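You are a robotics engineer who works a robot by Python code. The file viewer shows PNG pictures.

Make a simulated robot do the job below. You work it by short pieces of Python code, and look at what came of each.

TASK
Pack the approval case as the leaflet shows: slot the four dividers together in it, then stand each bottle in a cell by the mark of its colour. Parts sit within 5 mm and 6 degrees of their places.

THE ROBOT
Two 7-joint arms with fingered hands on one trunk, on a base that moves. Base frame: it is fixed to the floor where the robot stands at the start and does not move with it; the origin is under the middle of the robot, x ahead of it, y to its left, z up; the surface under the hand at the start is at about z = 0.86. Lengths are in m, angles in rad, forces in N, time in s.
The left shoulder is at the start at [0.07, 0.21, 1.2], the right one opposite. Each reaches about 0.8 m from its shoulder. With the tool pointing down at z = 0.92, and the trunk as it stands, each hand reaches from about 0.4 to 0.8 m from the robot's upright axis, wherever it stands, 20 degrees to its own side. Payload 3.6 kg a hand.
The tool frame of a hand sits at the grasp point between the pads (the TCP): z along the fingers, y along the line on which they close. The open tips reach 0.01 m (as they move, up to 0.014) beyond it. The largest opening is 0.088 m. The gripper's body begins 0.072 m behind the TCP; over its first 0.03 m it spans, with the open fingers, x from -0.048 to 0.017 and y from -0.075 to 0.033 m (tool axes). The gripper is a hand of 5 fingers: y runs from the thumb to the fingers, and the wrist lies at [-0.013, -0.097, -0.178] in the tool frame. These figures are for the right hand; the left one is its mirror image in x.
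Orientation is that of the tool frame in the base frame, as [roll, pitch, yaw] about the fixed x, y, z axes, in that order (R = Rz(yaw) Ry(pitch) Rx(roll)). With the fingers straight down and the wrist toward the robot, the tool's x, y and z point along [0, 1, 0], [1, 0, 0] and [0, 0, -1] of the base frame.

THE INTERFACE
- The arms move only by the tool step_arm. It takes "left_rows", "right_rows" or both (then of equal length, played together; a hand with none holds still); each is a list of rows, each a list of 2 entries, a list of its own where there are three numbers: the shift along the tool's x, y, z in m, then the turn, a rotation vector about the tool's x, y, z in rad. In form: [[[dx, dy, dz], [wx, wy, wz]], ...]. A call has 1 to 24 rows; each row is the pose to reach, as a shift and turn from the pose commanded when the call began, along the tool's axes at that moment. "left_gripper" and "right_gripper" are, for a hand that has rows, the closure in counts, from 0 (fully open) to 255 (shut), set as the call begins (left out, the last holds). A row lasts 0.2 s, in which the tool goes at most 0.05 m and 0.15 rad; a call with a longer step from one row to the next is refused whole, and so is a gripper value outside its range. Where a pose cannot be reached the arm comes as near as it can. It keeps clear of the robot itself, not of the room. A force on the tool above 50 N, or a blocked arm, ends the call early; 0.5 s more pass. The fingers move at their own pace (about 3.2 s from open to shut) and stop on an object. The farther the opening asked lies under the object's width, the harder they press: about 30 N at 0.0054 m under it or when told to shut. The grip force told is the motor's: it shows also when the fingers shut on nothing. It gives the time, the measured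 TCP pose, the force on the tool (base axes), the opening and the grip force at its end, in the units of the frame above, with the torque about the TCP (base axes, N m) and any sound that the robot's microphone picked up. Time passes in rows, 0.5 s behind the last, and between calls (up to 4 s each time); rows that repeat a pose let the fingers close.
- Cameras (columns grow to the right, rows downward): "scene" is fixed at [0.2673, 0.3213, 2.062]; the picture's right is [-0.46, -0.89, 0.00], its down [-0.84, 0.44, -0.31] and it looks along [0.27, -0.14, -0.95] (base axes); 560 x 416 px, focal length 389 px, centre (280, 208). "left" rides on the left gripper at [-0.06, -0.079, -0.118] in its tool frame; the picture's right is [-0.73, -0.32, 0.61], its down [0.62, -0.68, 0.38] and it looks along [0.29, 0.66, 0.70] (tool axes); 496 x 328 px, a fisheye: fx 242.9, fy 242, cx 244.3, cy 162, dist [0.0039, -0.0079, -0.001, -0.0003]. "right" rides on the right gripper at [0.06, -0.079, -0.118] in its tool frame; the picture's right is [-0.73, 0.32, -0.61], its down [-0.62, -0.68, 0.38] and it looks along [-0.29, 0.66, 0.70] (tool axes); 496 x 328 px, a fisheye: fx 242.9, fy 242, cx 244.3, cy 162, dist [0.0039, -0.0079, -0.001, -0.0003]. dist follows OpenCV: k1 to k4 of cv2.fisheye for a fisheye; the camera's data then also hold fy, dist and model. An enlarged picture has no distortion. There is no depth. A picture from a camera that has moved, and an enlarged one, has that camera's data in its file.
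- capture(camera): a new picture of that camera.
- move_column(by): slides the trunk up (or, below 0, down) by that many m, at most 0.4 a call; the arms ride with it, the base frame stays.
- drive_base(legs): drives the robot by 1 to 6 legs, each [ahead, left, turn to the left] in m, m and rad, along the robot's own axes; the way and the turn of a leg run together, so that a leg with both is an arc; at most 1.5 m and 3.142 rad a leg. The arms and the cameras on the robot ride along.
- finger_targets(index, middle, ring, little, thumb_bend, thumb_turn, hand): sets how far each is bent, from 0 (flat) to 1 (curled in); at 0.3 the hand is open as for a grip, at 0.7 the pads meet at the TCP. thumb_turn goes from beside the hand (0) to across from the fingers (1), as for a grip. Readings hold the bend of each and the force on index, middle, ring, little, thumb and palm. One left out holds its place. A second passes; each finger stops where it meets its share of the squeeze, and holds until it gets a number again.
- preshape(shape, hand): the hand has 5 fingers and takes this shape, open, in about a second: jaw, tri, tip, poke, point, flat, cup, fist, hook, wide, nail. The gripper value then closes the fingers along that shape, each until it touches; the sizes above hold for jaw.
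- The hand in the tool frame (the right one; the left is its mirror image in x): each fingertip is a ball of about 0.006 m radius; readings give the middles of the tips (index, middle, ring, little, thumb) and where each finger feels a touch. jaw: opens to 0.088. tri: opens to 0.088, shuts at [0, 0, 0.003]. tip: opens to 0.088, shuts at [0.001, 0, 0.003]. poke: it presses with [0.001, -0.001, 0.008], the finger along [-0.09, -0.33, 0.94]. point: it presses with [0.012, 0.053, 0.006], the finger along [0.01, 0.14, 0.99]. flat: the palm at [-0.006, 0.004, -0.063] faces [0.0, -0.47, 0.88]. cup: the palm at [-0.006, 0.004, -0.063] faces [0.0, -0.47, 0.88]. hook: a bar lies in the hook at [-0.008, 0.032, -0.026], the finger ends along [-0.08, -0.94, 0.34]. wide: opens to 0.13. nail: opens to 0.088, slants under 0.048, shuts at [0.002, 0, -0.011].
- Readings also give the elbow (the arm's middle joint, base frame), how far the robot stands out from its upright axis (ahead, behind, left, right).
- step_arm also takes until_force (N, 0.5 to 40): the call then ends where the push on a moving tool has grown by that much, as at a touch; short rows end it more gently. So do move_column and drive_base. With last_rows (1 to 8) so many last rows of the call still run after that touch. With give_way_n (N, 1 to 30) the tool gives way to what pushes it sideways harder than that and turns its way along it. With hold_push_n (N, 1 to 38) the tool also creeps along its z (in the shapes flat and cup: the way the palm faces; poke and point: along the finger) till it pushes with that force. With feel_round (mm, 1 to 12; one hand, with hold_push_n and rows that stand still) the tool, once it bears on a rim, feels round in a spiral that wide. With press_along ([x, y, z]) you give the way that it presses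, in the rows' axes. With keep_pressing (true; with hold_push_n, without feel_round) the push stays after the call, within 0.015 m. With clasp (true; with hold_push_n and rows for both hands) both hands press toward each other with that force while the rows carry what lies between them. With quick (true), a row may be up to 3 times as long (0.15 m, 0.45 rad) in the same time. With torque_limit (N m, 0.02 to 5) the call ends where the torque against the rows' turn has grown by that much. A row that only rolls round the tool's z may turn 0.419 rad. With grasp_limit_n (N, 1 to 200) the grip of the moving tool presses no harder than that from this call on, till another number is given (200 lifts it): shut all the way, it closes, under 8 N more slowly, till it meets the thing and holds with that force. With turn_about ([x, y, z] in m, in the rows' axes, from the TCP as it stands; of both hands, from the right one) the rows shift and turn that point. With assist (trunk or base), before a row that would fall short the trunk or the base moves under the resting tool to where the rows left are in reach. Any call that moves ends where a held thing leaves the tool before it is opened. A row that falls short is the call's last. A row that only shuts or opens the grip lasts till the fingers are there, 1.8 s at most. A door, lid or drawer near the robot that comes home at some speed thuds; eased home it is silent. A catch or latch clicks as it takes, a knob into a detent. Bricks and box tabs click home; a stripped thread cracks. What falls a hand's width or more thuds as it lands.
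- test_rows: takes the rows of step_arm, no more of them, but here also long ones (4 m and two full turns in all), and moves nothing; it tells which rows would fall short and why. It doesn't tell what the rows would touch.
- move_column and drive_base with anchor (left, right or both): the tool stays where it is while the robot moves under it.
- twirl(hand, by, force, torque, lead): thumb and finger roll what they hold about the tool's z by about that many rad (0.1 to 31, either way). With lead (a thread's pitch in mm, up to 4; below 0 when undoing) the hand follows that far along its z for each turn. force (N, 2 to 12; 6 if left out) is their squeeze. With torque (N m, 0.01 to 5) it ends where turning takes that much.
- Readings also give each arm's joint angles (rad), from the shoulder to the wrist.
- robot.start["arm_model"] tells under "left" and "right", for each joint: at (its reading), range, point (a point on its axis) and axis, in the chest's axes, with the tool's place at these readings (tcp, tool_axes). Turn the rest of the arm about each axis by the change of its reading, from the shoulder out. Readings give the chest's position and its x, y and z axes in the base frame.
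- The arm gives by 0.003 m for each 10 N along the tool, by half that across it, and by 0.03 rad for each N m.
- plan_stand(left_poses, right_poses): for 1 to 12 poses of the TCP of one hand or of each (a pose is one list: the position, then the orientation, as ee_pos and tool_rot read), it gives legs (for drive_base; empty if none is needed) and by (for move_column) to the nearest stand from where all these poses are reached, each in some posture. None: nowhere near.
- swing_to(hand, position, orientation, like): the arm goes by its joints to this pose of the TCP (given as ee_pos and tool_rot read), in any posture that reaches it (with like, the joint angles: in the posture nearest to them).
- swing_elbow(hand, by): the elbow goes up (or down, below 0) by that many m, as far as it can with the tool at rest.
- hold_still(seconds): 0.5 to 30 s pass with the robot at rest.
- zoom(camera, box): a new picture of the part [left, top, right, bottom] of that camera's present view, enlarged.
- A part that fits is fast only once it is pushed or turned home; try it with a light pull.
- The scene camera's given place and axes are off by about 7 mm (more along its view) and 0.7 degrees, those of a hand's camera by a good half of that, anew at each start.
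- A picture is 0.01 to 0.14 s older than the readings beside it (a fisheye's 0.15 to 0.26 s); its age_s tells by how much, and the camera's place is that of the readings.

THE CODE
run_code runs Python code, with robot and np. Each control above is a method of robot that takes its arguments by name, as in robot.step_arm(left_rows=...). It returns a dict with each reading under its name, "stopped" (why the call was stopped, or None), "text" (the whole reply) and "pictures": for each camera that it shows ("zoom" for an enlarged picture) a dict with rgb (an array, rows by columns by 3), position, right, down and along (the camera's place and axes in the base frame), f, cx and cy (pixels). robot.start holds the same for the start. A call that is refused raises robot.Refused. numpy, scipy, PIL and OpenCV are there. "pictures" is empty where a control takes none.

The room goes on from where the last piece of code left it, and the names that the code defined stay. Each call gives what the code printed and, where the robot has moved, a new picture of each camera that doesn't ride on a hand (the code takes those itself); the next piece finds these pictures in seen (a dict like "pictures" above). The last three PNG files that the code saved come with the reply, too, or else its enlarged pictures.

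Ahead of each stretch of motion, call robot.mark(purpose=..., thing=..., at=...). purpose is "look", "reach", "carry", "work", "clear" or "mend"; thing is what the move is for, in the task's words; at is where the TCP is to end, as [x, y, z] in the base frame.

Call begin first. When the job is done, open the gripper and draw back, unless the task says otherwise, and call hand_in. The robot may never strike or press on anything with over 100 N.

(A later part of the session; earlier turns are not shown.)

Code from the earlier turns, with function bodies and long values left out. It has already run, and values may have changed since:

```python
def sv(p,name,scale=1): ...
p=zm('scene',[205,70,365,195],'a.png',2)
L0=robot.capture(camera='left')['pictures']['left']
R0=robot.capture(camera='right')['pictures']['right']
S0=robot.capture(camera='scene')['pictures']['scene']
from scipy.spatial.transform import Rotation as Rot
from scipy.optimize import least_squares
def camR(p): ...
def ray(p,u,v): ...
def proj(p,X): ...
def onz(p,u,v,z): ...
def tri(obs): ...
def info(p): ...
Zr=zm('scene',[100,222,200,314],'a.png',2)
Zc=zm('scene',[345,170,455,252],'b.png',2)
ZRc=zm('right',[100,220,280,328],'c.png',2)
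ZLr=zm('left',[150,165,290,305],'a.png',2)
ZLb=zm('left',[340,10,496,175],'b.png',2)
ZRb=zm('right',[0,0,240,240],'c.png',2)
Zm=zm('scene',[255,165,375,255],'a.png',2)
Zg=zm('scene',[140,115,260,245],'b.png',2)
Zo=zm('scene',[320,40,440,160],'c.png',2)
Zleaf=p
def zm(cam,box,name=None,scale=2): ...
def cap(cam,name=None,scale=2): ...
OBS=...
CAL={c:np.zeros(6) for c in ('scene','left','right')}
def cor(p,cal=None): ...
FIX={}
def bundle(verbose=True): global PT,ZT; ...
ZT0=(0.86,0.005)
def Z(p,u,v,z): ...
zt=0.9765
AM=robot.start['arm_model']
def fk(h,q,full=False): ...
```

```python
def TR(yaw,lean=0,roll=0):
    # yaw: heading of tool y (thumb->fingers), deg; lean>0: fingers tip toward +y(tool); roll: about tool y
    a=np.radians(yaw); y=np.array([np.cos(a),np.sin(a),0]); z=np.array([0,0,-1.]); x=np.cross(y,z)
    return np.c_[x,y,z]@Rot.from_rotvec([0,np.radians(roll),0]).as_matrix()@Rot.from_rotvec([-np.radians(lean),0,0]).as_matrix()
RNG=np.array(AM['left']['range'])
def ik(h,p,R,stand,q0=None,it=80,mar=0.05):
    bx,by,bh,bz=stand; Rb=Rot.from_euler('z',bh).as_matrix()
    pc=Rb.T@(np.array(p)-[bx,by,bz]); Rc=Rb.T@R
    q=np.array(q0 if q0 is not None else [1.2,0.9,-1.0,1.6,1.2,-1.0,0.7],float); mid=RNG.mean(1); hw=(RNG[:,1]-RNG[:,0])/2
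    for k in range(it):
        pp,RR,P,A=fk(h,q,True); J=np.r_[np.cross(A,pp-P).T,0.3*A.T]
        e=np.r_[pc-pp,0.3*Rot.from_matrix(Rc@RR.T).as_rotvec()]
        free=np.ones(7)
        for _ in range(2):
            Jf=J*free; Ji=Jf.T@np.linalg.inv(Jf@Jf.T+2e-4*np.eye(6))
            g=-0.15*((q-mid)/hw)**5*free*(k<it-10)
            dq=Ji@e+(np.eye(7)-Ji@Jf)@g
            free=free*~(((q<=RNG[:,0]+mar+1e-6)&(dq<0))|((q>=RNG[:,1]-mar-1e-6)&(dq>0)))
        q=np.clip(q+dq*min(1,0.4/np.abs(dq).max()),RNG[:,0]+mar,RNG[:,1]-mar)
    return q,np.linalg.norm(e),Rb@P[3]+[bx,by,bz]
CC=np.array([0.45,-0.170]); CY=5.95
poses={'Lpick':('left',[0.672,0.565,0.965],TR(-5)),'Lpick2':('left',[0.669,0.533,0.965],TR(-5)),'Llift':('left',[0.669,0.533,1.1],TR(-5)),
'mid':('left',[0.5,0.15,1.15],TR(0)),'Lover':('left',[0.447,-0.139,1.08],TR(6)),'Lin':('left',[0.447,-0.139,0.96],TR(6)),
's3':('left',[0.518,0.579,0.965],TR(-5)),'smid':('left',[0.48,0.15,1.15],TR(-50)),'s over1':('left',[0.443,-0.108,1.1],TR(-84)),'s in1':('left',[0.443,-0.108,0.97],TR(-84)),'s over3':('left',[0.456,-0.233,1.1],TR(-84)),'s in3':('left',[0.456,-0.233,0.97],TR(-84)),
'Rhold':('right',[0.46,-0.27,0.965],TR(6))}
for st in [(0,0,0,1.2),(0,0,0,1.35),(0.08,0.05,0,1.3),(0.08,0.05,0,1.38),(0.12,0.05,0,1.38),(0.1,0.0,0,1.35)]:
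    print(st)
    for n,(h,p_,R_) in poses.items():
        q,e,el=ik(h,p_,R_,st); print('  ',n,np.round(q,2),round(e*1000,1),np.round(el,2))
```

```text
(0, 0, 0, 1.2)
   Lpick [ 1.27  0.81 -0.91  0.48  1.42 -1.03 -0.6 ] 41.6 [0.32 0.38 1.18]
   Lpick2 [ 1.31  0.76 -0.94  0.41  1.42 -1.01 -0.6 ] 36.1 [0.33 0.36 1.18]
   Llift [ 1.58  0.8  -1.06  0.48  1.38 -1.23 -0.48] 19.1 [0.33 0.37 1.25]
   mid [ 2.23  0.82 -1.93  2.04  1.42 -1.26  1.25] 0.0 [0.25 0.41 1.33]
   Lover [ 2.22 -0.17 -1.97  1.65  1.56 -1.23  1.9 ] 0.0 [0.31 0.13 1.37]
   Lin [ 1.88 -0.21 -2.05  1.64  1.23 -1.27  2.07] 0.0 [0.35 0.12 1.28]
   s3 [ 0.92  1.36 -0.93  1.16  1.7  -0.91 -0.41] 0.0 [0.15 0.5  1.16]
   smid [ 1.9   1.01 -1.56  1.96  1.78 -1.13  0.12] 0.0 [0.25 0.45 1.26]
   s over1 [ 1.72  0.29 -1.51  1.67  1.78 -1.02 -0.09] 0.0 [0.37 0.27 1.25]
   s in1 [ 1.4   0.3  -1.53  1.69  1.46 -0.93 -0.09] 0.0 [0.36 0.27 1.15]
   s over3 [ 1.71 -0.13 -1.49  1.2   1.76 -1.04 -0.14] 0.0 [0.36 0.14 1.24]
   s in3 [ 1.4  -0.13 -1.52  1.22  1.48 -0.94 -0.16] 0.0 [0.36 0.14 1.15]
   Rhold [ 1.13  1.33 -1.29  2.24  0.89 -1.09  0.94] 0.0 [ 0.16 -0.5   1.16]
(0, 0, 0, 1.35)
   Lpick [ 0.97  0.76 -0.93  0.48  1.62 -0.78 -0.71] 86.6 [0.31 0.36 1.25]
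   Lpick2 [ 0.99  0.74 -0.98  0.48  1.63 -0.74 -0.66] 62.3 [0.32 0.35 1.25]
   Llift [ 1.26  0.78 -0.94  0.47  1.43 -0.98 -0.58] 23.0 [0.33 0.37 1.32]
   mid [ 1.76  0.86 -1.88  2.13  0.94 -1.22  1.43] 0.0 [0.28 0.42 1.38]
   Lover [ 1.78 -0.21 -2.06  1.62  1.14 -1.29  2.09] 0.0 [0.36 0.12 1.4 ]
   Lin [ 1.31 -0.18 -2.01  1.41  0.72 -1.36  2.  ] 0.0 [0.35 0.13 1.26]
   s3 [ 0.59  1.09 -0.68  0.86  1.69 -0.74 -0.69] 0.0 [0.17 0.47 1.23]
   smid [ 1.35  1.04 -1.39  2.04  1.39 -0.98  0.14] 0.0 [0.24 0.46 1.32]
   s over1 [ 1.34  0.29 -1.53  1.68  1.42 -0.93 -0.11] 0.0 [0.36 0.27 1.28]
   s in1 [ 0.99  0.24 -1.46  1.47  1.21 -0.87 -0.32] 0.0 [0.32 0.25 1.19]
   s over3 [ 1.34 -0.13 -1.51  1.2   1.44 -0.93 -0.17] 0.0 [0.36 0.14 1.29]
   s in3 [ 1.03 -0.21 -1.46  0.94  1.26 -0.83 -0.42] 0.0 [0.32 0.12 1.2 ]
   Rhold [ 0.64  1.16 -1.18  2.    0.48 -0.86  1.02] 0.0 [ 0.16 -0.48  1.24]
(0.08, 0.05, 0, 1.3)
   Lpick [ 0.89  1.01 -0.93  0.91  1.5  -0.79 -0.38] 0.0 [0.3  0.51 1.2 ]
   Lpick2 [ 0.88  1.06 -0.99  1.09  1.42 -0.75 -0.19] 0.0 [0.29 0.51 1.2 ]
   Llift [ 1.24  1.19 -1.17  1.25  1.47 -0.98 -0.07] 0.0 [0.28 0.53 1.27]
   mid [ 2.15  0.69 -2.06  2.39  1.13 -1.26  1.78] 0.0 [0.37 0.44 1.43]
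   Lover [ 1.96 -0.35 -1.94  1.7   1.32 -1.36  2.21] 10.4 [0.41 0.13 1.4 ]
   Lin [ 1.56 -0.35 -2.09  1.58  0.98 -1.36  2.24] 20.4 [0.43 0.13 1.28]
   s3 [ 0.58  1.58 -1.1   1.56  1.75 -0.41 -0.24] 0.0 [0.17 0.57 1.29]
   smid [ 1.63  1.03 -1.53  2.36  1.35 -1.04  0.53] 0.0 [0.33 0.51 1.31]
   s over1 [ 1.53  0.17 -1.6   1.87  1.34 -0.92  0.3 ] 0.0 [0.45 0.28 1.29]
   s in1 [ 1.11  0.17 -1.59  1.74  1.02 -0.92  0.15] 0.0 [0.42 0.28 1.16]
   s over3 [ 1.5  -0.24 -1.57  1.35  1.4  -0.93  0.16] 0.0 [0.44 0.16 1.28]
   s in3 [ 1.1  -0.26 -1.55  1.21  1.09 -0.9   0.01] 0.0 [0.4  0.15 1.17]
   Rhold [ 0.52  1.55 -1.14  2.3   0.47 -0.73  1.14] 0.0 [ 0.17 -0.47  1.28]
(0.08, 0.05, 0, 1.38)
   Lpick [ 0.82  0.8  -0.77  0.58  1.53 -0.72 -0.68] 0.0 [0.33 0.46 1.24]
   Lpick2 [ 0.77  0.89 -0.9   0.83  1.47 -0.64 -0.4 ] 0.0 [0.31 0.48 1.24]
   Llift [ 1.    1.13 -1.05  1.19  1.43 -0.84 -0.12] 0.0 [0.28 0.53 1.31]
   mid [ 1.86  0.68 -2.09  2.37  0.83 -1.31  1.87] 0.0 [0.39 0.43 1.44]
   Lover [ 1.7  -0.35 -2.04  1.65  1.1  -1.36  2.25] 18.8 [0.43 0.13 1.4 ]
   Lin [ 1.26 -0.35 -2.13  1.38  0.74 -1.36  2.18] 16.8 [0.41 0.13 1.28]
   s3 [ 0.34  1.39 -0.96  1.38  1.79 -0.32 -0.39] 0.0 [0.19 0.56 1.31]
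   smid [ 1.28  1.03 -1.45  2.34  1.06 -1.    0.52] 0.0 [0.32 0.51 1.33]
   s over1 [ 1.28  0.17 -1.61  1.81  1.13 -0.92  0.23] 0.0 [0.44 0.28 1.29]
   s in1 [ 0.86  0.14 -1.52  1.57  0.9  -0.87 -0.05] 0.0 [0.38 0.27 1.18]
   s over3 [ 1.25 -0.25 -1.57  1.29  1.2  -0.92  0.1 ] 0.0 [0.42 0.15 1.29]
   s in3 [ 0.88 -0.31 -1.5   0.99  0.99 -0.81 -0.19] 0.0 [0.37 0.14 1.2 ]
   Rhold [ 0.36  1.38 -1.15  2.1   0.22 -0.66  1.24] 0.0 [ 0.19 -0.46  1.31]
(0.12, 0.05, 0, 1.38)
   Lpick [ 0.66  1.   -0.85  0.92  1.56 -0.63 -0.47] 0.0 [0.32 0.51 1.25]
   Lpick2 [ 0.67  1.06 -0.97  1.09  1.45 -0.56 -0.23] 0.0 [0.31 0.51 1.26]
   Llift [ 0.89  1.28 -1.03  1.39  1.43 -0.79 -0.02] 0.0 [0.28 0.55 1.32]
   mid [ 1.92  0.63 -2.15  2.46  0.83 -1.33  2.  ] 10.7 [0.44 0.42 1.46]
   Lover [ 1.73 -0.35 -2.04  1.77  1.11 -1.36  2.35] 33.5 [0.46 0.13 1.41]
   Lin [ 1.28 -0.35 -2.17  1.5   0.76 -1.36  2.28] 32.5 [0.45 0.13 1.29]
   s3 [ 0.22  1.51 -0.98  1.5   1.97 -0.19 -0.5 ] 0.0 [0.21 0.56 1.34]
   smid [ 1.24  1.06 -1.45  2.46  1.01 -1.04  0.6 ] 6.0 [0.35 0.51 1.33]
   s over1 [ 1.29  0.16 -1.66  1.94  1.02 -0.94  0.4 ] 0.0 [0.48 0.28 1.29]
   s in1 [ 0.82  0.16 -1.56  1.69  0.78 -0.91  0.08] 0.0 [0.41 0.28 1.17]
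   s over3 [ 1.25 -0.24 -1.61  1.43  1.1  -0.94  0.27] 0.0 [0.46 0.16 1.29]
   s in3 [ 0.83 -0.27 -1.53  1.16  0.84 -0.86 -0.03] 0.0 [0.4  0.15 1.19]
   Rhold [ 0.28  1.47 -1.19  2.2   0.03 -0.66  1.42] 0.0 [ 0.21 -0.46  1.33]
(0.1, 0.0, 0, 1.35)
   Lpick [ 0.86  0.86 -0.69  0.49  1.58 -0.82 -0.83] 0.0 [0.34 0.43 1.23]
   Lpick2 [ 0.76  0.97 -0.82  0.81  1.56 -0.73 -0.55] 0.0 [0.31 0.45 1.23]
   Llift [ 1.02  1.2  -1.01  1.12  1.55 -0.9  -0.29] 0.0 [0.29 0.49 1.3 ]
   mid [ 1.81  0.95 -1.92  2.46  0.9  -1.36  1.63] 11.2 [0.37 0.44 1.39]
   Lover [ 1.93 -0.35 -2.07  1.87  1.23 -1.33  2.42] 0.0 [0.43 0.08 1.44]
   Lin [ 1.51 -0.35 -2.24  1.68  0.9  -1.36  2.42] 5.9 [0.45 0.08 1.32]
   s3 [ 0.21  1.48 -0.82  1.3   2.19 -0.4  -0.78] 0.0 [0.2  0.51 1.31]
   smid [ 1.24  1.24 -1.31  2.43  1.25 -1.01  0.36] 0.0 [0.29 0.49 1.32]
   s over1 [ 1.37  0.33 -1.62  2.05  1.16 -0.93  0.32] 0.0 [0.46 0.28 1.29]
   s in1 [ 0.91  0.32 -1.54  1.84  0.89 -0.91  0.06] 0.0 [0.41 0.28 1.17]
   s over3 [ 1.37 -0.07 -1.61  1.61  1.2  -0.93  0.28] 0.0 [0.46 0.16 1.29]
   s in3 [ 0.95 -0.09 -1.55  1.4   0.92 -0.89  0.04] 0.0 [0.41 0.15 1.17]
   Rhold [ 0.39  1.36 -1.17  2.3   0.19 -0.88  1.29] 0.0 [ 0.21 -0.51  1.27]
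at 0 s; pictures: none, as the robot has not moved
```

```python
print(TR(6,0,25),TR(0,20,0))
poses={'Lpick':('left',[0.675,0.605,0.968],TR(-5)),'Llift':('left',[0.675,0.605,1.1],TR(-5)),
'mid':('left',[0.55,0.2,1.16],TR(0)),'Lover':('left',[0.446,-0.13,1.12],TR(6)),'Lin':('left',[0.446,-0.13,0.965],TR(6)),
's3':('left',[0.518,0.579,0.965],TR(-5)),'smid':('left',[0.52,0.15,1.16],TR(-50)),'s over1':('left',[0.443,-0.108,1.1],TR(-84)),'s in1':('left',[0.443,-0.108,0.965],TR(-84)),'s over3':('left',[0.456,-0.233,1.1],TR(-84)),'s in3':('left',[0.456,-0.233,0.965],TR(-84)),
'Rhold':('right',[0.46,-0.26,0.965],TR(6,0,25)),'Rwait':('right',[0.47,-0.33,1.12],TR(6,0,25)),'gr1':('left',[0.822,0.452,1.015],TR(15)),'or1':('left',[0.458,0.086,1.015],TR(-50))}
for st in [(0.07,0.085,-0.25,1.2),(0.07,0.085,-0.25,1.28),(0.07,0.085,-0.3,1.32),(0.08,0.085,-0.35,1.32)]:
    print(st)
    for n,(h,p_,R_) in poses.items():
        q,e,el=ik(h,p_,R_,st); print('  ',n,np.round(q,2),round(e*1000,1),np.round(el,2))
```

```text
[[-0.0947  0.9945 -0.0442]
 [ 0.9013  0.1045  0.4203]
 [ 0.4226  0.     -0.9063]] [[ 0.      0.9397  0.342 ]
 [ 1.      0.      0.    ]
 [ 0.      0.342  -0.9397]]
(0.07, 0.085, -0.25, 1.2)
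   Lpick [ 0.82  1.53 -0.98  1.16  1.8  -0.79 -0.31] 0.0 [0.3  0.56 1.19]
   Llift [ 1.26  1.51 -0.96  1.14  1.58 -1.21 -0.25] 0.0 [0.31 0.56 1.2 ]
   mid [ 2.58  1.04 -2.19  2.27  1.47 -1.36  1.4 ] 0.0 [0.35 0.49 1.34]
   Lover [ 2.43 -0.19 -1.99  1.69  1.83 -1.3   2.05] 0.0 [0.36 0.14 1.42]
   Lin [ 2.02 -0.28 -2.11  1.72  1.43 -1.3   2.35] 0.0 [0.42 0.1  1.31]
   s3 [ 1.1   2.06 -1.53  1.84  1.79 -0.52 -0.15] 0.0 [0.15 0.57 1.26]
   smid [ 2.04  1.18 -1.6   2.23  1.68 -1.2   0.5 ] 0.0 [0.38 0.5  1.27]
   s over1 [ 1.81  0.37 -1.57  1.93  1.56 -0.97  0.42] 0.0 [0.49 0.28 1.27]
   s in1 [ 1.42  0.37 -1.61  1.94  1.15 -0.94  0.45] 0.0 [0.49 0.28 1.16]
   s over3 [ 1.76 -0.04 -1.55  1.4   1.59 -0.99  0.28] 0.0 [0.47 0.16 1.26]
   s in3 [ 1.41 -0.04 -1.57  1.42  1.23 -0.93  0.3 ] 0.0 [0.47 0.16 1.15]
   Rhold [ 0.82  1.32 -0.98  2.    1.58 -0.78  0.33] 0.0 [ 0.09 -0.44  1.14]
   Rwait [ 1.42  1.35 -1.15  1.77  1.92 -1.15  0.18] 0.0 [ 0.1  -0.44  1.2 ]
   gr1 [ 1.42  0.98 -1.3   0.9   1.13 -1.05  0.48] 0.0 [0.43 0.45 1.18]
   or1 [ 1.62  0.99 -1.65  2.46  1.05 -1.13  0.98] 10.9 [0.43 0.46 1.21]
(0.07, 0.085, -0.25, 1.28)
   Lpick [ 0.57  1.42 -0.86  1.05  1.87 -0.65 -0.42] 0.0 [0.31 0.55 1.23]
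   Llift [ 0.94  1.56 -0.94  1.18  1.72 -0.94 -0.27] 0.0 [0.29 0.56 1.28]
   mid [ 2.26  1.11 -2.11  2.37  1.19 -1.36  1.53] 0.0 [0.38 0.49 1.37]
   Lover [ 2.25 -0.24 -2.04  1.74  1.64 -1.27  2.23] 0.0 [0.39 0.12 1.45]
   Lin [ 1.74 -0.29 -2.16  1.64  1.2  -1.36  2.41] 0.0 [0.44 0.09 1.31]
   s3 [ 0.96  1.93 -1.66  1.75  1.85 -0.24 -0.22] 0.0 [0.19 0.58 1.32]
   smid [ 1.69  1.23 -1.48  2.33  1.42 -1.12  0.55] 0.0 [0.38 0.51 1.3 ]
   s over1 [ 1.6   0.37 -1.61  1.96  1.31 -0.94  0.47] 0.0 [0.49 0.28 1.29]
   s in1 [ 1.15  0.36 -1.56  1.85  0.95 -0.93  0.35] 0.0 [0.47 0.28 1.16]
   s over3 [ 1.56 -0.03 -1.57  1.44  1.38 -0.95  0.32] 0.0 [0.47 0.16 1.28]
   s in3 [ 1.18 -0.06 -1.53  1.32  1.05 -0.9   0.21] 0.0 [0.45 0.16 1.16]
   Rhold [ 0.65  1.23 -1.    1.89  1.5  -0.64  0.24] 0.0 [ 0.1  -0.43  1.19]
   Rwait [ 1.03  1.36 -0.97  1.8   1.85 -1.    0.11] 0.0 [ 0.09 -0.44  1.25]
   gr1 [ 1.2   0.93 -1.15  0.83  1.05 -0.92  0.48] 0.0 [0.43 0.44 1.22]
   or1 [ 1.22  0.99 -1.58  2.45  0.7  -1.12  0.98] 0.0 [0.42 0.46 1.21]
(0.07, 0.085, -0.3, 1.32)
   Lpick [ 0.32  1.4  -0.73  0.98  2.02 -0.56 -0.56] 0.0 [0.33 0.54 1.26]
   Llift [ 0.9   1.63 -1.11  1.18  1.89 -0.77 -0.34] 0.0 [0.3  0.55 1.33]
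   mid [ 2.18  1.2  -2.17  2.43  1.04 -1.36  1.58] 0.0 [0.39 0.49 1.38]
   Lover [ 2.15 -0.22 -2.1   1.78  1.54 -1.28  2.34] 0.0 [0.41 0.1  1.47]
   Lin [ 1.63 -0.26 -2.22  1.61  1.12 -1.36  2.46] 0.0 [0.44 0.08 1.32]
   s3 [ 0.29  1.89 -1.38  1.68  1.17  0.17  0.66] 0.0 [0.27 0.56 1.39]
   smid [ 1.41  1.32 -1.33  2.39  1.28 -1.1   0.56] 0.0 [0.38 0.51 1.31]
   s over1 [ 1.47  0.43 -1.61  1.99  1.17 -0.95  0.5 ] 0.0 [0.5  0.28 1.29]
   s in1 [ 1.01  0.4  -1.51  1.83  0.85 -0.92  0.31] 0.0 [0.46 0.28 1.17]
   s over3 [ 1.46  0.03 -1.58  1.48  1.25 -0.94  0.36] 0.0 [0.48 0.16 1.29]
   s in3 [ 1.07 -0.01 -1.5   1.31  0.95 -0.87  0.19] 0.0 [0.44 0.16 1.17]
   Rhold [ 0.63  1.1  -1.02  1.78  1.47 -0.64  0.15] 0.0 [ 0.1  -0.42  1.2 ]
   Rwait [ 0.98  1.25 -0.99  1.76  1.8  -0.95  0.07] 0.0 [ 0.09 -0.44  1.27]
   gr1 [ 1.07  0.97 -1.09  0.82  1.04 -0.84  0.49] 0.0 [0.44 0.44 1.24]
   or1 [ 0.95  1.04 -1.45  2.43  0.54 -1.11  0.94] 0.0 [0.41 0.46 1.22]
(0.08, 0.085, -0.35, 1.32)
   Lpick [ 0.48  1.54 -1.14  1.05  2.43 -0.43 -0.75] 0.0 [0.34 0.54 1.3 ]
   Llift [ 1.07  1.74 -1.35  1.25  1.96 -0.73 -0.36] 0.0 [0.3  0.55 1.34]
   mid [ 2.35  1.25 -2.33  2.46  1.06 -1.36  1.58] 9.4 [0.4  0.49 1.39]
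   Lover [ 2.18 -0.2  -2.12  1.84  1.56 -1.27  2.39] 0.0 [0.42 0.09 1.48]
   Lin [ 1.66 -0.24 -2.25  1.67  1.14 -1.36  2.53] 0.0 [0.46 0.07 1.33]
   s3 [ 0.42  1.94 -1.58  1.7   1.24  0.22  0.58] 0.0 [0.28 0.55 1.4 ]
   smid [ 1.3   1.41 -1.21  2.46  1.27 -1.11  0.59] 0.0 [0.39 0.51 1.31]
   s over1 [ 1.48  0.49 -1.62  2.07  1.12 -0.96  0.58] 0.0 [0.52 0.27 1.29]
   s in1 [ 0.99  0.46 -1.51  1.9   0.79 -0.94  0.39] 0.0 [0.48 0.28 1.17]
   s over3 [ 1.47  0.1  -1.59  1.57  1.21 -0.94  0.45] 0.0 [0.5  0.15 1.29]
   s in3 [ 1.06  0.06 -1.5   1.4   0.9  -0.89  0.28] 0.0 [0.47 0.16 1.17]
   Rhold [ 0.66  1.05 -1.04  1.77  1.45 -0.67  0.15] 0.0 [ 0.09 -0.42  1.19]
   Rwait [ 1.03  1.2  -1.04  1.75  1.79 -0.96  0.07] 0.0 [ 0.09 -0.44  1.26]
   gr1 [ 1.    1.11 -1.09  0.97  1.05 -0.83  0.58] 0.0 [0.44 0.46 1.25]
   or1 [ 0.87  1.09 -1.4   2.46  0.51 -1.12  0.96] 7.2 [0.43 0.46 1.22]
at 0 s; pictures: none, as the robot has not moved
```

```python
from scipy.spatial.transform import Slerp
ST=dict(robot.start)
def upd(r):
    for k,v in r.items():
        if k!='pictures': ST[k]=v
    return r
def pose(h): return np.array(ST[h+'_ee_pos'],float),Rot.from_euler('xyz',ST[h+'_tool_rot']).as_matrix()
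def torows(p0,R0,path): return [[list(map(float,R0.T@(np.array(p)-p0))),list(map(float,Rot.from_matrix(R0.T@R).as_rotvec()))] for p,R in path]
def vtest(h,path,stand):
    bx,by,bh,bz=stand; Rb=Rot.from_euler('z',bh).as_matrix()
    c=np.array(ST['chest position']); Rc=Rot.from_euler('z',ST['robot x, y, heading'][2]).as_matrix()
    pp=[(Rc@Rb.T@(np.array(p)-[bx,by,bz])+c,Rc@Rb.T@R) for p,R in path]
    return robot.test_rows(**{h+'_rows':torows(*pose(h),pp)})
P=lambda n:(poses[n][1],poses[n][2])
path=[P('Llift'),P('Lpick'),P('Llift'),P('mid'),P('Lover'),P('Lin'),P('Lover'),P('mid'),P('s3'),P('smid'),P('s over1'),P('s in1'),P('s in3')]
for st in [(0.07,0.075,-0.28,1.2),(0.07,0.075,-0.28,1.27),(0.07,0.06,-0.35,1.27)]:
    r=vtest('left',path,st); print(st,r['text']); 
    print(vtest('right',[P('Rwait'),P('Rhold')],st)['text'])
print(r.keys())
```

```text
(0.07, 0.075, -0.28, 1.2) left hand would fall short: row 5, 6, 7, 8 (row 5: joint 2, 6 at its end (1 is at the shoulder); short by 0.194 m and 0.07 rad; another posture of the arm reaches the last pose; with assist the robot looks for a place from which the rows are in reach)
left fingertips at the last pose, as now bent (base frame): [[0.472, -0.236, 0.963], [0.485, -0.231, 0.962], [0.498, -0.226, 0.965], [0.51, -0.219, 0.981], [0.439, -0.142, 0.964]]
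every row is in reach
right fingertips at the last pose, as now bent (base frame): [[0.513, -0.19, 0.964], [0.518, -0.201, 0.958], [0.523, -0.213, 0.954], [0.528, -0.231, 0.963], [0.423, -0.231, 0.963]]
(0.07, 0.075, -0.28, 1.27) every row is in reach
left fingertips at the last pose, as now bent (base frame): [[0.472, -0.236, 0.893], [0.485, -0.231, 0.892], [0.498, -0.226, 0.895], [0.51, -0.219, 0.911], [0.439, -0.142, 0.894]]
every row is in reach
right fingertips at the last pose, as now bent (base frame): [[0.513, -0.189, 0.894], [0.518, -0.2, 0.888], [0.523, -0.213, 0.884], [0.529, -0.231, 0.893], [0.423, -0.231, 0.893]]
(0.07, 0.06, -0.35, 1.27) left hand would fall short: row 4, 5, 6, 7, 8, 11, 12, 13 (row 4: joint 6 at its end (1 is at the shoulder); short by 0.055 m and 0.017 rad; another posture of the arm reaches the last pose; with assist the robot looks for a place from which the rows are in reach)
left fingertips at the last pose, as now bent (base frame): [[0.482, -0.188, 0.893], [0.495, -0.183, 0.892], [0.508, -0.177, 0.895], [0.519, -0.169, 0.911], [0.443, -0.097, 0.894]]
every row is in reach
right fingertips at the last pose, as now bent (base frame): [[0.52, -0.139, 0.894], [0.526, -0.15, 0.888], [0.532, -0.162, 0.884], [0.538, -0.18, 0.893], [0.433, -0.187, 0.893]]
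dict_keys(['stopped', 'text', 'left hand would fall short', 'left fingertips at the last pose, as now bent (base frame)', 'pictures'])
at 0 s; pictures: scene
```

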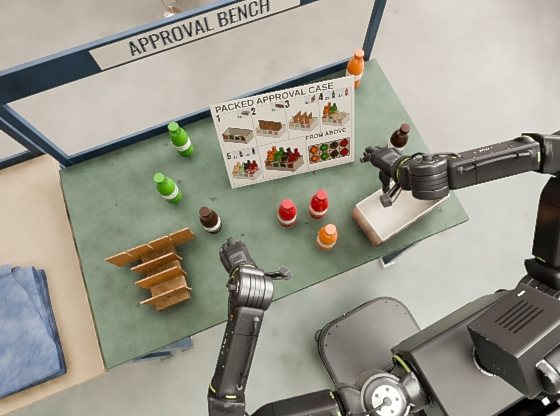

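```python
poses['mid']=('left',[0.57,0.2,1.155],TR(-10))
path=[P('Llift'),P('Lpick'),P('Llift'),P('mid'),([0.46,-0.09,1.15],TR(3)),P('Lover'),P('Lin'),P('Lover'),P('mid'),P('s3'),P('smid'),P('s over1'),P('s in1'),P('s in3')]
for st in [(0.07,0.075,-0.28,1.27),(0.07,0.075,-0.28,1.30),(0.07,0.06,-0.28,1.30),(0.06,0.06,-0.3,1.29),(0.08,0.085,-0.26,1.29),(0.05,0.05,-0.3,1.29),(0.06,0.06,-0.4,1.30),(0.06,0.06,-0.3,1.33)]:
    r=vtest('left',path,st); print(st,r['text'].split('\n')[0][:150])
```

```text
(0.07, 0.075, -0.28, 1.27) every row is in reach
(0.07, 0.075, -0.28, 1.3) every row is in reach
(0.07, 0.06, -0.28, 1.3) every row is in reach
(0.06, 0.06, -0.3, 1.29) every row is in reach
(0.08, 0.085, -0.26, 1.29) every row is in reach
(0.05, 0.05, -0.3, 1.29) every row is in reach
(0.06, 0.06, -0.4, 1.3) every row is in reach
(0.06, 0.06, -0.3, 1.33) every row is in reach
at 0 s; pictures: scene
```

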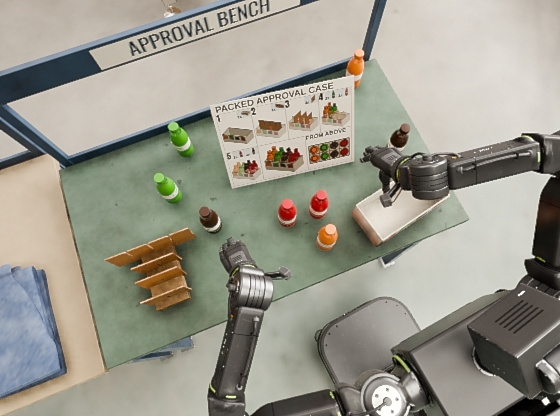

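```python
def leg_to(x,y,hd):
    x0,y0,h0=ST['robot x, y, heading']; th=hd-h0
    d=Rot.from_euler('z',-h0).as_matrix()[:2,:2]@[x-x0,y-y0]
    if abs(th)>1e-3:
        M=np.array([[np.sin(th),-(1-np.cos(th))],[1-np.cos(th),np.sin(th)]])/th; d=np.linalg.solve(M,d)
    return [float(d[0]),float(d[1]),float(th)]
robot.mark(purpose='reach',thing='long divider',at=[0.675,0.605,0.968])
r=upd(robot.drive_base(legs=[[0.055,0.074,-0.3]])); print(r['stopped'])
r=upd(robot.move_column(by=0.10)); print(r['stopped'])
r=upd(robot.preshape(shape='tri',hand='left'))
r=upd(robot.preshape(shape='tri',hand='right')); print(r['text'])
L1=cap('left','a.png'); R1=cap('right','b.png')
```

```text
None
None
time: 5.7
left_ee_pos: [0.6054, 0.2476, 1.2328]
left_tool_rot: [-3.139, 0.002, 1.273]
left_force: [0.2, -0.1, -1.0]
left_moment: [-0.03, 0.0, 0.02]
left_width: 0.0863
left_grasp_force: 0.0
left_shape: tri
left_bend: [0.31, 0.3, 0.95, 0.96, 0.3, 0.97]
left_finger forces: [0.0, 0.1, 0.0, 0.1, 0.1, 0.1]
left_fingertips: [[-0.0069, 0.0492, 0.0021], [0.0072, 0.0503, 0.0029], [0.021, -0.0065, -0.0464], [0.0299, -0.0074, -0.0525], [0.0007, -0.0502, 0.0012]]
left_joint angles: [1.564, 1.424, -1.171, 2.135, 1.361, -1.41, 0.709]
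left_elbow: [0.3508, 0.5096, 1.3122]
right_ee_pos: [0.521, -0.1022, 1.3145]
right_tool_rot: [-3.14, 0.001, 1.273]
right_force: [-0.8, -0.6, 1.3]
right_moment: [-0.02, -0.01, -0.04]
right_width: 0.0864
right_grasp_force: 0.0
right_shape: tri
right_bend: [0.31, 0.3, 0.93, 0.92, 0.3, 0.97]
right_finger forces: [0.0, 0.0, 0.0, 0.0, 0.1, 0.0]
right_fingertips: [[0.0071, 0.0492, 0.0024], [-0.0071, 0.0508, 0.0024], [-0.0209, -0.0061, -0.0438], [-0.031, -0.0086, -0.0474], [-0.0006, -0.0499, 0.0013]]
right_joint angles: [2.272, 0.452, -1.745, 1.852, 1.578, -1.414, 1.395]
right_elbow: [0.2509, -0.3262, 1.4843]
trunk travel left (down, up): [-0.835, 0.105]
robot x, y, heading: [0.0661, 0.0681, -0.295]
stands out: [0.548, 0.267, 0.579, 0.378]
chest position: [0.0709, 0.0674, 1.3008]
chest axes: [[0.9558, -0.294, -0.0023], [0.294, 0.9558, -0.0011], [0.0025, 0.0004, 1.0]]
at 6 s; pictures: scene, a.png, b.png
```

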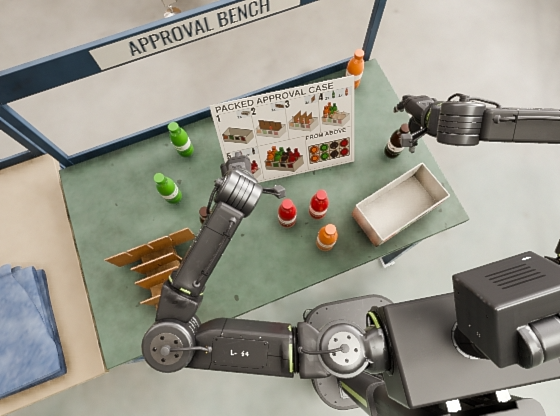

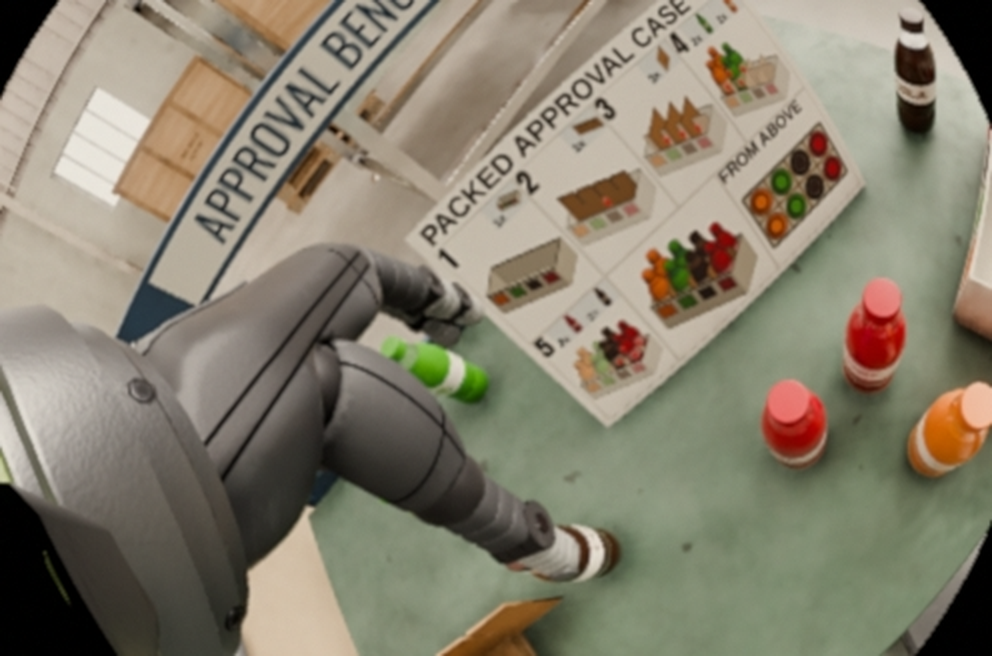

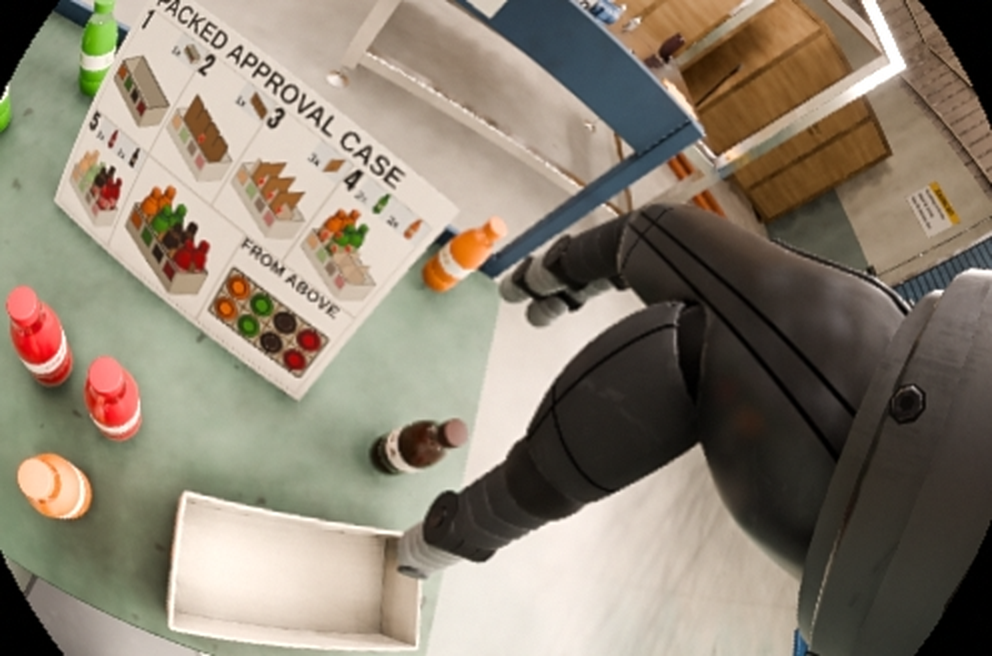

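```python
Zc1=zm('scene',[348,160,456,250],'a.png')
ZR1=zm('right',[70,195,250,328],'b.png')
ZL1=zm('left',[290,60,496,290],'c.png')
```

```text
at 6 s; pictures: a.png, b.png, c.png
```

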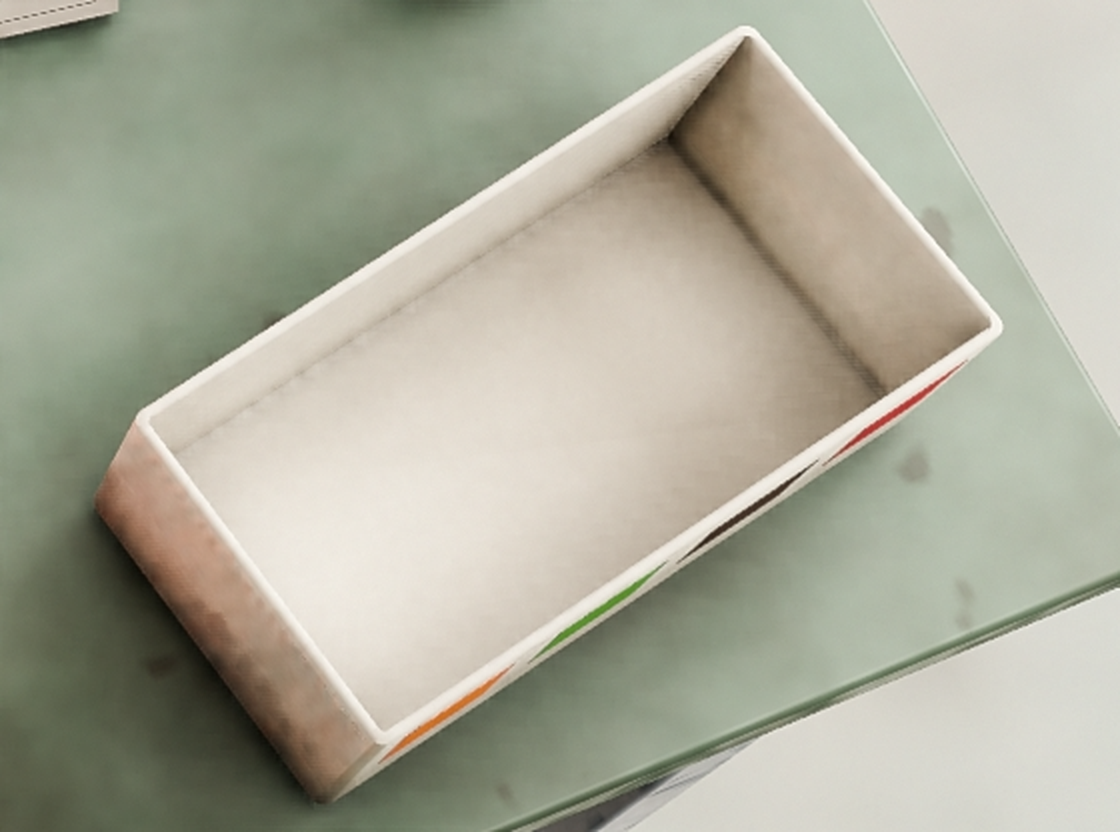

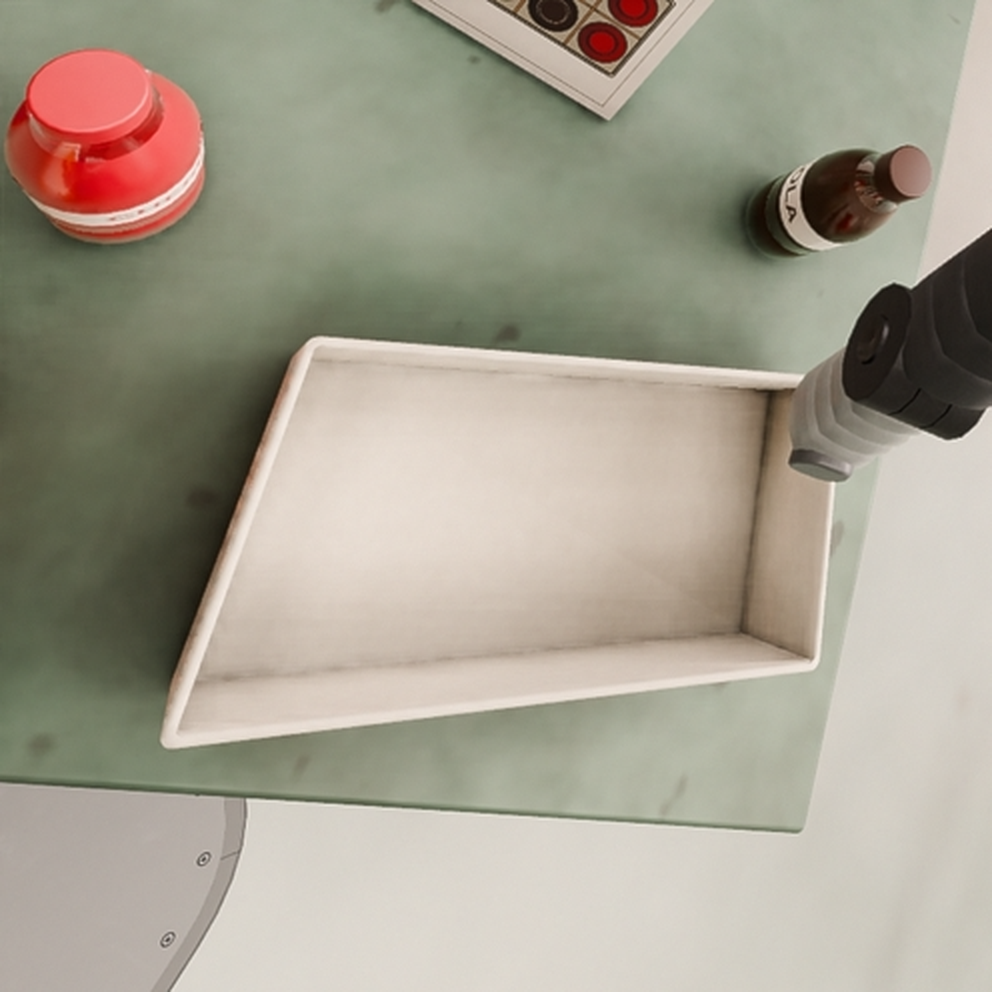

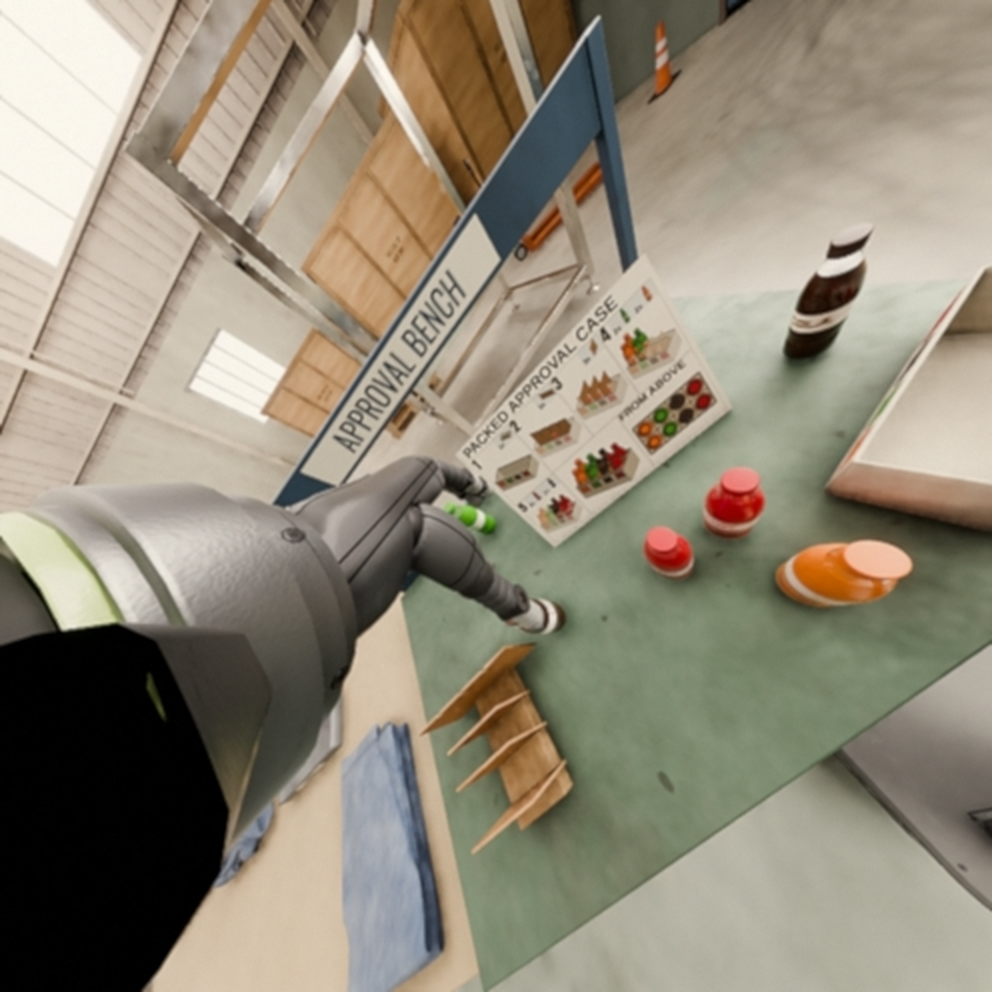

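```python
OBS['iA']=[(Zc1,149,420),(ZRc,408,248),(ZR1,317,346)]
OBS['iB']=[(Zc1,384,731),(ZRc,168,686),(ZR1,176,735)]
OBS['iC']=[(Zc1,991,323),(ZRc,841,868),(ZR1,810,659)]
OBS['iD']=[(Zc1,748,37),(ZRc,910,490)]
OBS['fD']=[(Zc1,670,137),(ZRc,797,482),(ZR1,768,393)]
OBS['fC']=[(ZRc,722,800),(ZR1,742,633)]
OBS['lfBR']+=[(ZR1,609,121),(L1,864,187)]; OBS['red2']+=[(ZR1,90,92)]; OBS['T_5']+=[(ZR1,203,498)]
OBS['lfBL']+=[(L1,607,427),(R1,54,200)]; OBS['lfTR']+=[(R1,459,210)]; OBS['lfTL']+=[(L1,406,238)]
OBS['T_2']+=[(L1,687,547)]
OBS['cola2']=[(Zo,738,608),(ZR1,910,171)]; OBS['or2']=[(Zo,417,90),(R1,498,226)]
for k in('cA','cB','cC'): OBS.pop(k)
bundle()
def curve(pts,rad=0.08,n=400):
    # polyline of poses with rounded corners -> dense path
    P=np.array([p for p,_ in pts],float); Rs=Rot.from_matrix([R for _,R in pts])
    seg=[max(np.linalg.norm(P[i+1]-P[i]),0.3*(Rs[i].inv()*Rs[i+1]).magnitude(),1e-5) for i in range(len(P)-1)]
    S=np.r_[0,np.cumsum(seg)]; s=np.linspace(0,S[-1],n)
    V=(Rs[0].inv()*Rs).as_rotvec(); Q=np.c_[P,V]
    lin=lambda t:np.array([np.interp(t,S,Q[:,j]) for j in range(6)]).T
    D=lin(s); rads=rad if np.ndim(rad) else [rad]*len(P)
    for i in range(1,len(P)-1):
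        a=min(rads[i-1],seg[i-1]*(1 if i==1 else .5)); b=min(rads[i-1],seg[i]*(1 if i==len(P)-2 else .5))
        m=(s>S[i]-a)&(s<S[i]+b); t=((s[m]-S[i]+a)/(a+b))[:,None]
        D[m]=(1-t)**2*lin(S[i]-a)+2*t*(1-t)*Q[i]+t**2*lin(S[i]+b)
    return D,Rs[0]
def timed(D,R0,v=0.044,w=0.135,acc=0.016,N=None,vend=None):
    RR=R0*Rot.from_rotvec(D[:,3:])
    ds=np.maximum(np.linalg.norm(np.diff(D[:,:3],axis=0),axis=1),(RR[:-1].inv()*RR[1:]).magnitude()*v/w)+1e-9
    s=np.r_[0,np.cumsum(ds)]; L=s[-1]; dec=vend or acc*0.7
    prof=lambda n:np.minimum(v,np.minimum(acc*np.arange(1,n+1),dec*np.arange(n,0,-1)))
    n=1
    while prof(n).sum()<L: n+=1
    if N: n=max(n,N)
    st=np.cumsum(prof(n)); st*=L/st[-1]
    E=np.array([np.interp(st,s,D[:,j]) for j in range(6)]).T
    return [(e[:3],(R0*Rot.from_rotvec(e[3:])).as_matrix()) for e in E]
CMD={h:pose(h) for h in('left','right')}
def brief(h):
    p,R=pose(h); e=Rot.from_matrix(R@CMD[h][1].T).as_rotvec()
    print(h,'t',ST['time'],'stop',ST['stopped'],'pos',p,'err mm',np.round((p-CMD[h][0])*1000,1),'deg',np.round(np.degrees(e),2),'F',ST[h+'_force'],'M',ST[h+'_moment'],'w',ST[h+'_width'],'g',ST[h+'_grasp_force'],ST[h+'_finger forces'])
def go(left=None,right=None,rad=0.08,v=0.044,acc=0.016,hold=0,dry=False,test=True,vend=None,**kw):
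    W={h:w for h,w in(('left',left),('right',right)) if w}
    C={h:curve([CMD[h]]+w,rad) for h,w in W.items()}
    N=max(len(timed(*C[h],v=v,acc=acc,vend=vend)) for h in W); T={h:timed(*C[h],v=v,acc=acc,N=N,vend=vend) for h in W}
    for h in W: T[h]+= [T[h][-1]]*hold
    N+=hold
    if test or dry:
        idx=np.unique(np.linspace(0,N-1,min(N,24)).round().astype(int))
        t=robot.test_rows(**{h+'_rows':torows(*CMD[h],[T[h][i] for i in idx]) for h in W})['text']
        ok='every row is in reach' in t
        if dry or not ok:
            print('rows',N,t if not ok else 'ok')
            if dry: return T
            raise RuntimeError('not in reach')
    for i in range(0,N,24):
        r=upd(robot.step_arm(**{h+'_rows':torows(*CMD[h],T[h][i:i+24]) for h in W},**kw))
        for h in W: CMD[h]=T[h][min(i+23,N-1)] if not r['stopped'] else pose(h)
        if r['stopped']: break
    for h in W: brief(h)
    ex=[k for k in r if k not in robot.start]
    if ex: print({k:r[k] for k in ex})
    return r
LC=np.array([0.6718,0.565]); LD=np.array([np.cos(np.radians(84.9)),np.sin(np.radians(84.9))])
gL=np.r_[LC+0.038*LD,0.966]
CEN=np.mean([PT[k] for k in('iA','iB','iC','iD')],0); print(CEN,gL)
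robot.mark(purpose='reach',thing='long divider',at=list(gL))
r=go(left=[(gL+[-0.005,-0.02,0.13],TR(-5.1)),(gL+[0,0,0.045],TR(-5.1))],right=[([0.475,-0.37,1.06],TR(6,0,25))],left_gripper=175,right_gripper=150)
print(r['text'],r['pictures'].keys())
L2=cap('left','a.png'); R2=cap('right','b.png')
```

```text
{'scene': array([ 0.0005,  0.006 , -0.0063,  0.0058, -0.016 ,  0.0042]), 'left': array([-0.0026, -0.0005, -0.0095,  0.0019,  0.0061,  0.0042]), 'right': array([-0.0028,  0.0042,  0.0029, -0.0109, -0.0068, -0.005 ])} ZT 0.8591972223980521 cost 31.656295528917624
red1 [0.5737 0.1584 1.0251] [0.3, 0.3, 0.2]
red2 [0.5523 0.0594 1.0252] [0.4, 0.3, 0.6, 0.7]
or1 [0.4525 0.0868 1.0249] [0.1, 0.5, 0.5]
cola1 [0.6631 0.3758 1.0237] [0.2, 0.4]
gr1 [0.819  0.452  1.0233] [0.1, 0.2]
gr2 [0.9561 0.3505 1.0234] [0.0, 0.0]
lfBL [0.7563 0.2692 0.8626] [0.8, 0.8, 0.7, 0.9, 0.9]
lfBR [ 0.653  -0.1387  0.8622] [0.3, 1.9, 0.2, 0.4, 1.1, 3.2]
lfTR [ 0.7983 -0.1745  1.1254] [0.4, 0.2, 0.5]
lfTL [0.9033 0.2313 1.1217] [0.6, 2.7, 0.7]
LTR [0.6569 0.4415 0.9788] [0.3, 1.0, 2.7]
LBR [0.656  0.442  0.8676] [0.7, 0.7, 1.7]
s3TL [0.5206 0.642  0.9767] [0.1, 0.2]
s3TR [0.509  0.5187 0.9774] [0.0, 0.0]
s2TL [0.5787 0.6367 0.9765] [0.3, 0.4]
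s1TL [0.6209 0.633  0.9759] [0.1, 0.1]
rkL [0.499  0.6324 0.8874] [0.2, 0.3]
rkR [0.4893 0.533  0.8879] [0.0, 0.0]
T_rk [0.4895 0.5331 0.8592] [0.1, 0.2]
T_1 [0.536  0.1074 0.8592] [0.4, 0.5, 1.1]
T_2 [0.5974 0.3083 0.8592] [0.2, 0.6, 0.2, 0.8]
T_3 [0.7517 0.341  0.8593] [0.3, 0.9]
T_4 [0.8617 0.4163 0.8592] [0.3, 0.9]
T_5 [ 0.4337 -0.0266  0.8591] [0.1, 0.2, 0.9, 1.0]
T_6 [ 0.3736 -0.2955  0.8592] [0.2, 0.3]
iA [ 0.4941 -0.0397  0.9488] [0.5, 0.6, 0.2]
iB [ 0.3692 -0.0512  0.9502] [0.3, 0.3, 0.5]
iC [ 0.3941 -0.3002  0.9489] [0.6, 0.7, 0.4]
iD [ 0.5173 -0.2879  0.949 ] [0.1, 0.2]
fD [ 0.516  -0.2859  0.8672] [0.3, 0.4, 0.6]
fC [ 0.3942 -0.301   0.8649] [0.8, 1.0]
cola2 [ 0.6197 -0.2647  1.0329] [0.2, 0.2]
or2 [ 0.9201 -0.2858  1.0272] [0.0, 0.0]
[ 0.4437 -0.1697  0.9492] [0.6752 0.6028 0.966 ]
left t 9.7 stop None pos [0.6739 0.6021 1.0113] err mm [-1.3 -0.7  0.3] deg [ 0.12  0.02 -0.1 ] F [-0.1, 0.3, -0.3] M [-0.01, 0.0, 0.02] w 0.0272 g 0.1 [0.0, 0.0, 0.1, 0.1, 0.0, 0.0]
right t 9.7 stop None pos [ 0.4731 -0.3702  1.0619] err mm [-1.9 -0.2  1.9] deg [ 0.05 -0.08 -0.13] F [0.1, 0.4, 0.0] M [0.01, -0.01, 0.01] w 0.0367 g 0.1 [0.0, 0.0, 0.0, 0.1, 0.0, 0.1]
{"left joints allow a turn about the tool's z of": [0.524, 0.0], "right joints allow a turn about the tool's z of": [2.094, -1.047]}
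time: 9.7
left_ee_pos: [0.6739, 0.6021, 1.0113]
left_tool_rot: [-3.141, -0.002, 1.48]
left_force: [-0.1, 0.3, -0.3]
left_moment: [-0.01, 0.0, 0.02]
left_width: 0.0272
left_grasp_force: 0.1
left_shape: tri
left_bend: [0.58, 0.57, 0.95, 0.96, 0.57, 1.0]
left_finger forces: [0.0, 0.0, 0.1, 0.1, 0.0, 0.0]
left_fingertips: [[-0.0064, 0.019, 0.0047], [0.0073, 0.0199, 0.003], [0.0208, -0.0047, -0.0458], [0.0308, -0.0068, -0.0512], [-0.0005, -0.0209, 0.0016]]
left_joint angles: [1.168, 1.548, -1.576, 1.042, 2.119, -0.625, -0.553]
left_elbow: [0.3184, 0.5313, 1.2853]
right_ee_pos: [0.4731, -0.3702, 1.0619]
right_tool_rot: [3.14, -0.437, 1.674]
right_force: [0.1, 0.4, 0.0]
right_moment: [0.01, -0.01, 0.01]
right_width: 0.0367
right_grasp_force: 0.1
right_shape: tri
right_bend: [0.53, 0.54, 0.95, 0.96, 0.53, 1.0]
right_finger forces: [0.0, 0.0, 0.0, 0.1, 0.0, 0.1]
right_fingertips: [[0.0073, 0.025, 0.0034], [-0.0068, 0.0247, 0.0026], [-0.0212, -0.0057, -0.0467], [-0.0304, -0.007, -0.0518], [0.0, -0.0238, 0.0016]]
right_joint angles: [1.639, 1.265, -1.913, 1.655, 2.152, -0.684, -0.209]
right_elbow: [0.1036, -0.4659, 1.2957]
left joints allow a turn about the tool's z of: [0.524, 0.0]
right joints allow a turn about the tool's z of: [2.094, -1.047]
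trunk travel left (down, up): [-0.835, 0.105]
robot x, y, heading: [0.0661, 0.0681, -0.295]
stands out: [0.576, 0.267, 0.747, 0.558]
chest position: [0.0685, 0.0654, 1.2988]
chest axes: [[0.9558, -0.294, -0.0019], [0.294, 0.9558, -0.0006], [0.002, 0.0, 1.0]] dict_keys([])
at 10 s; pictures: scene, a.png, b.png
```

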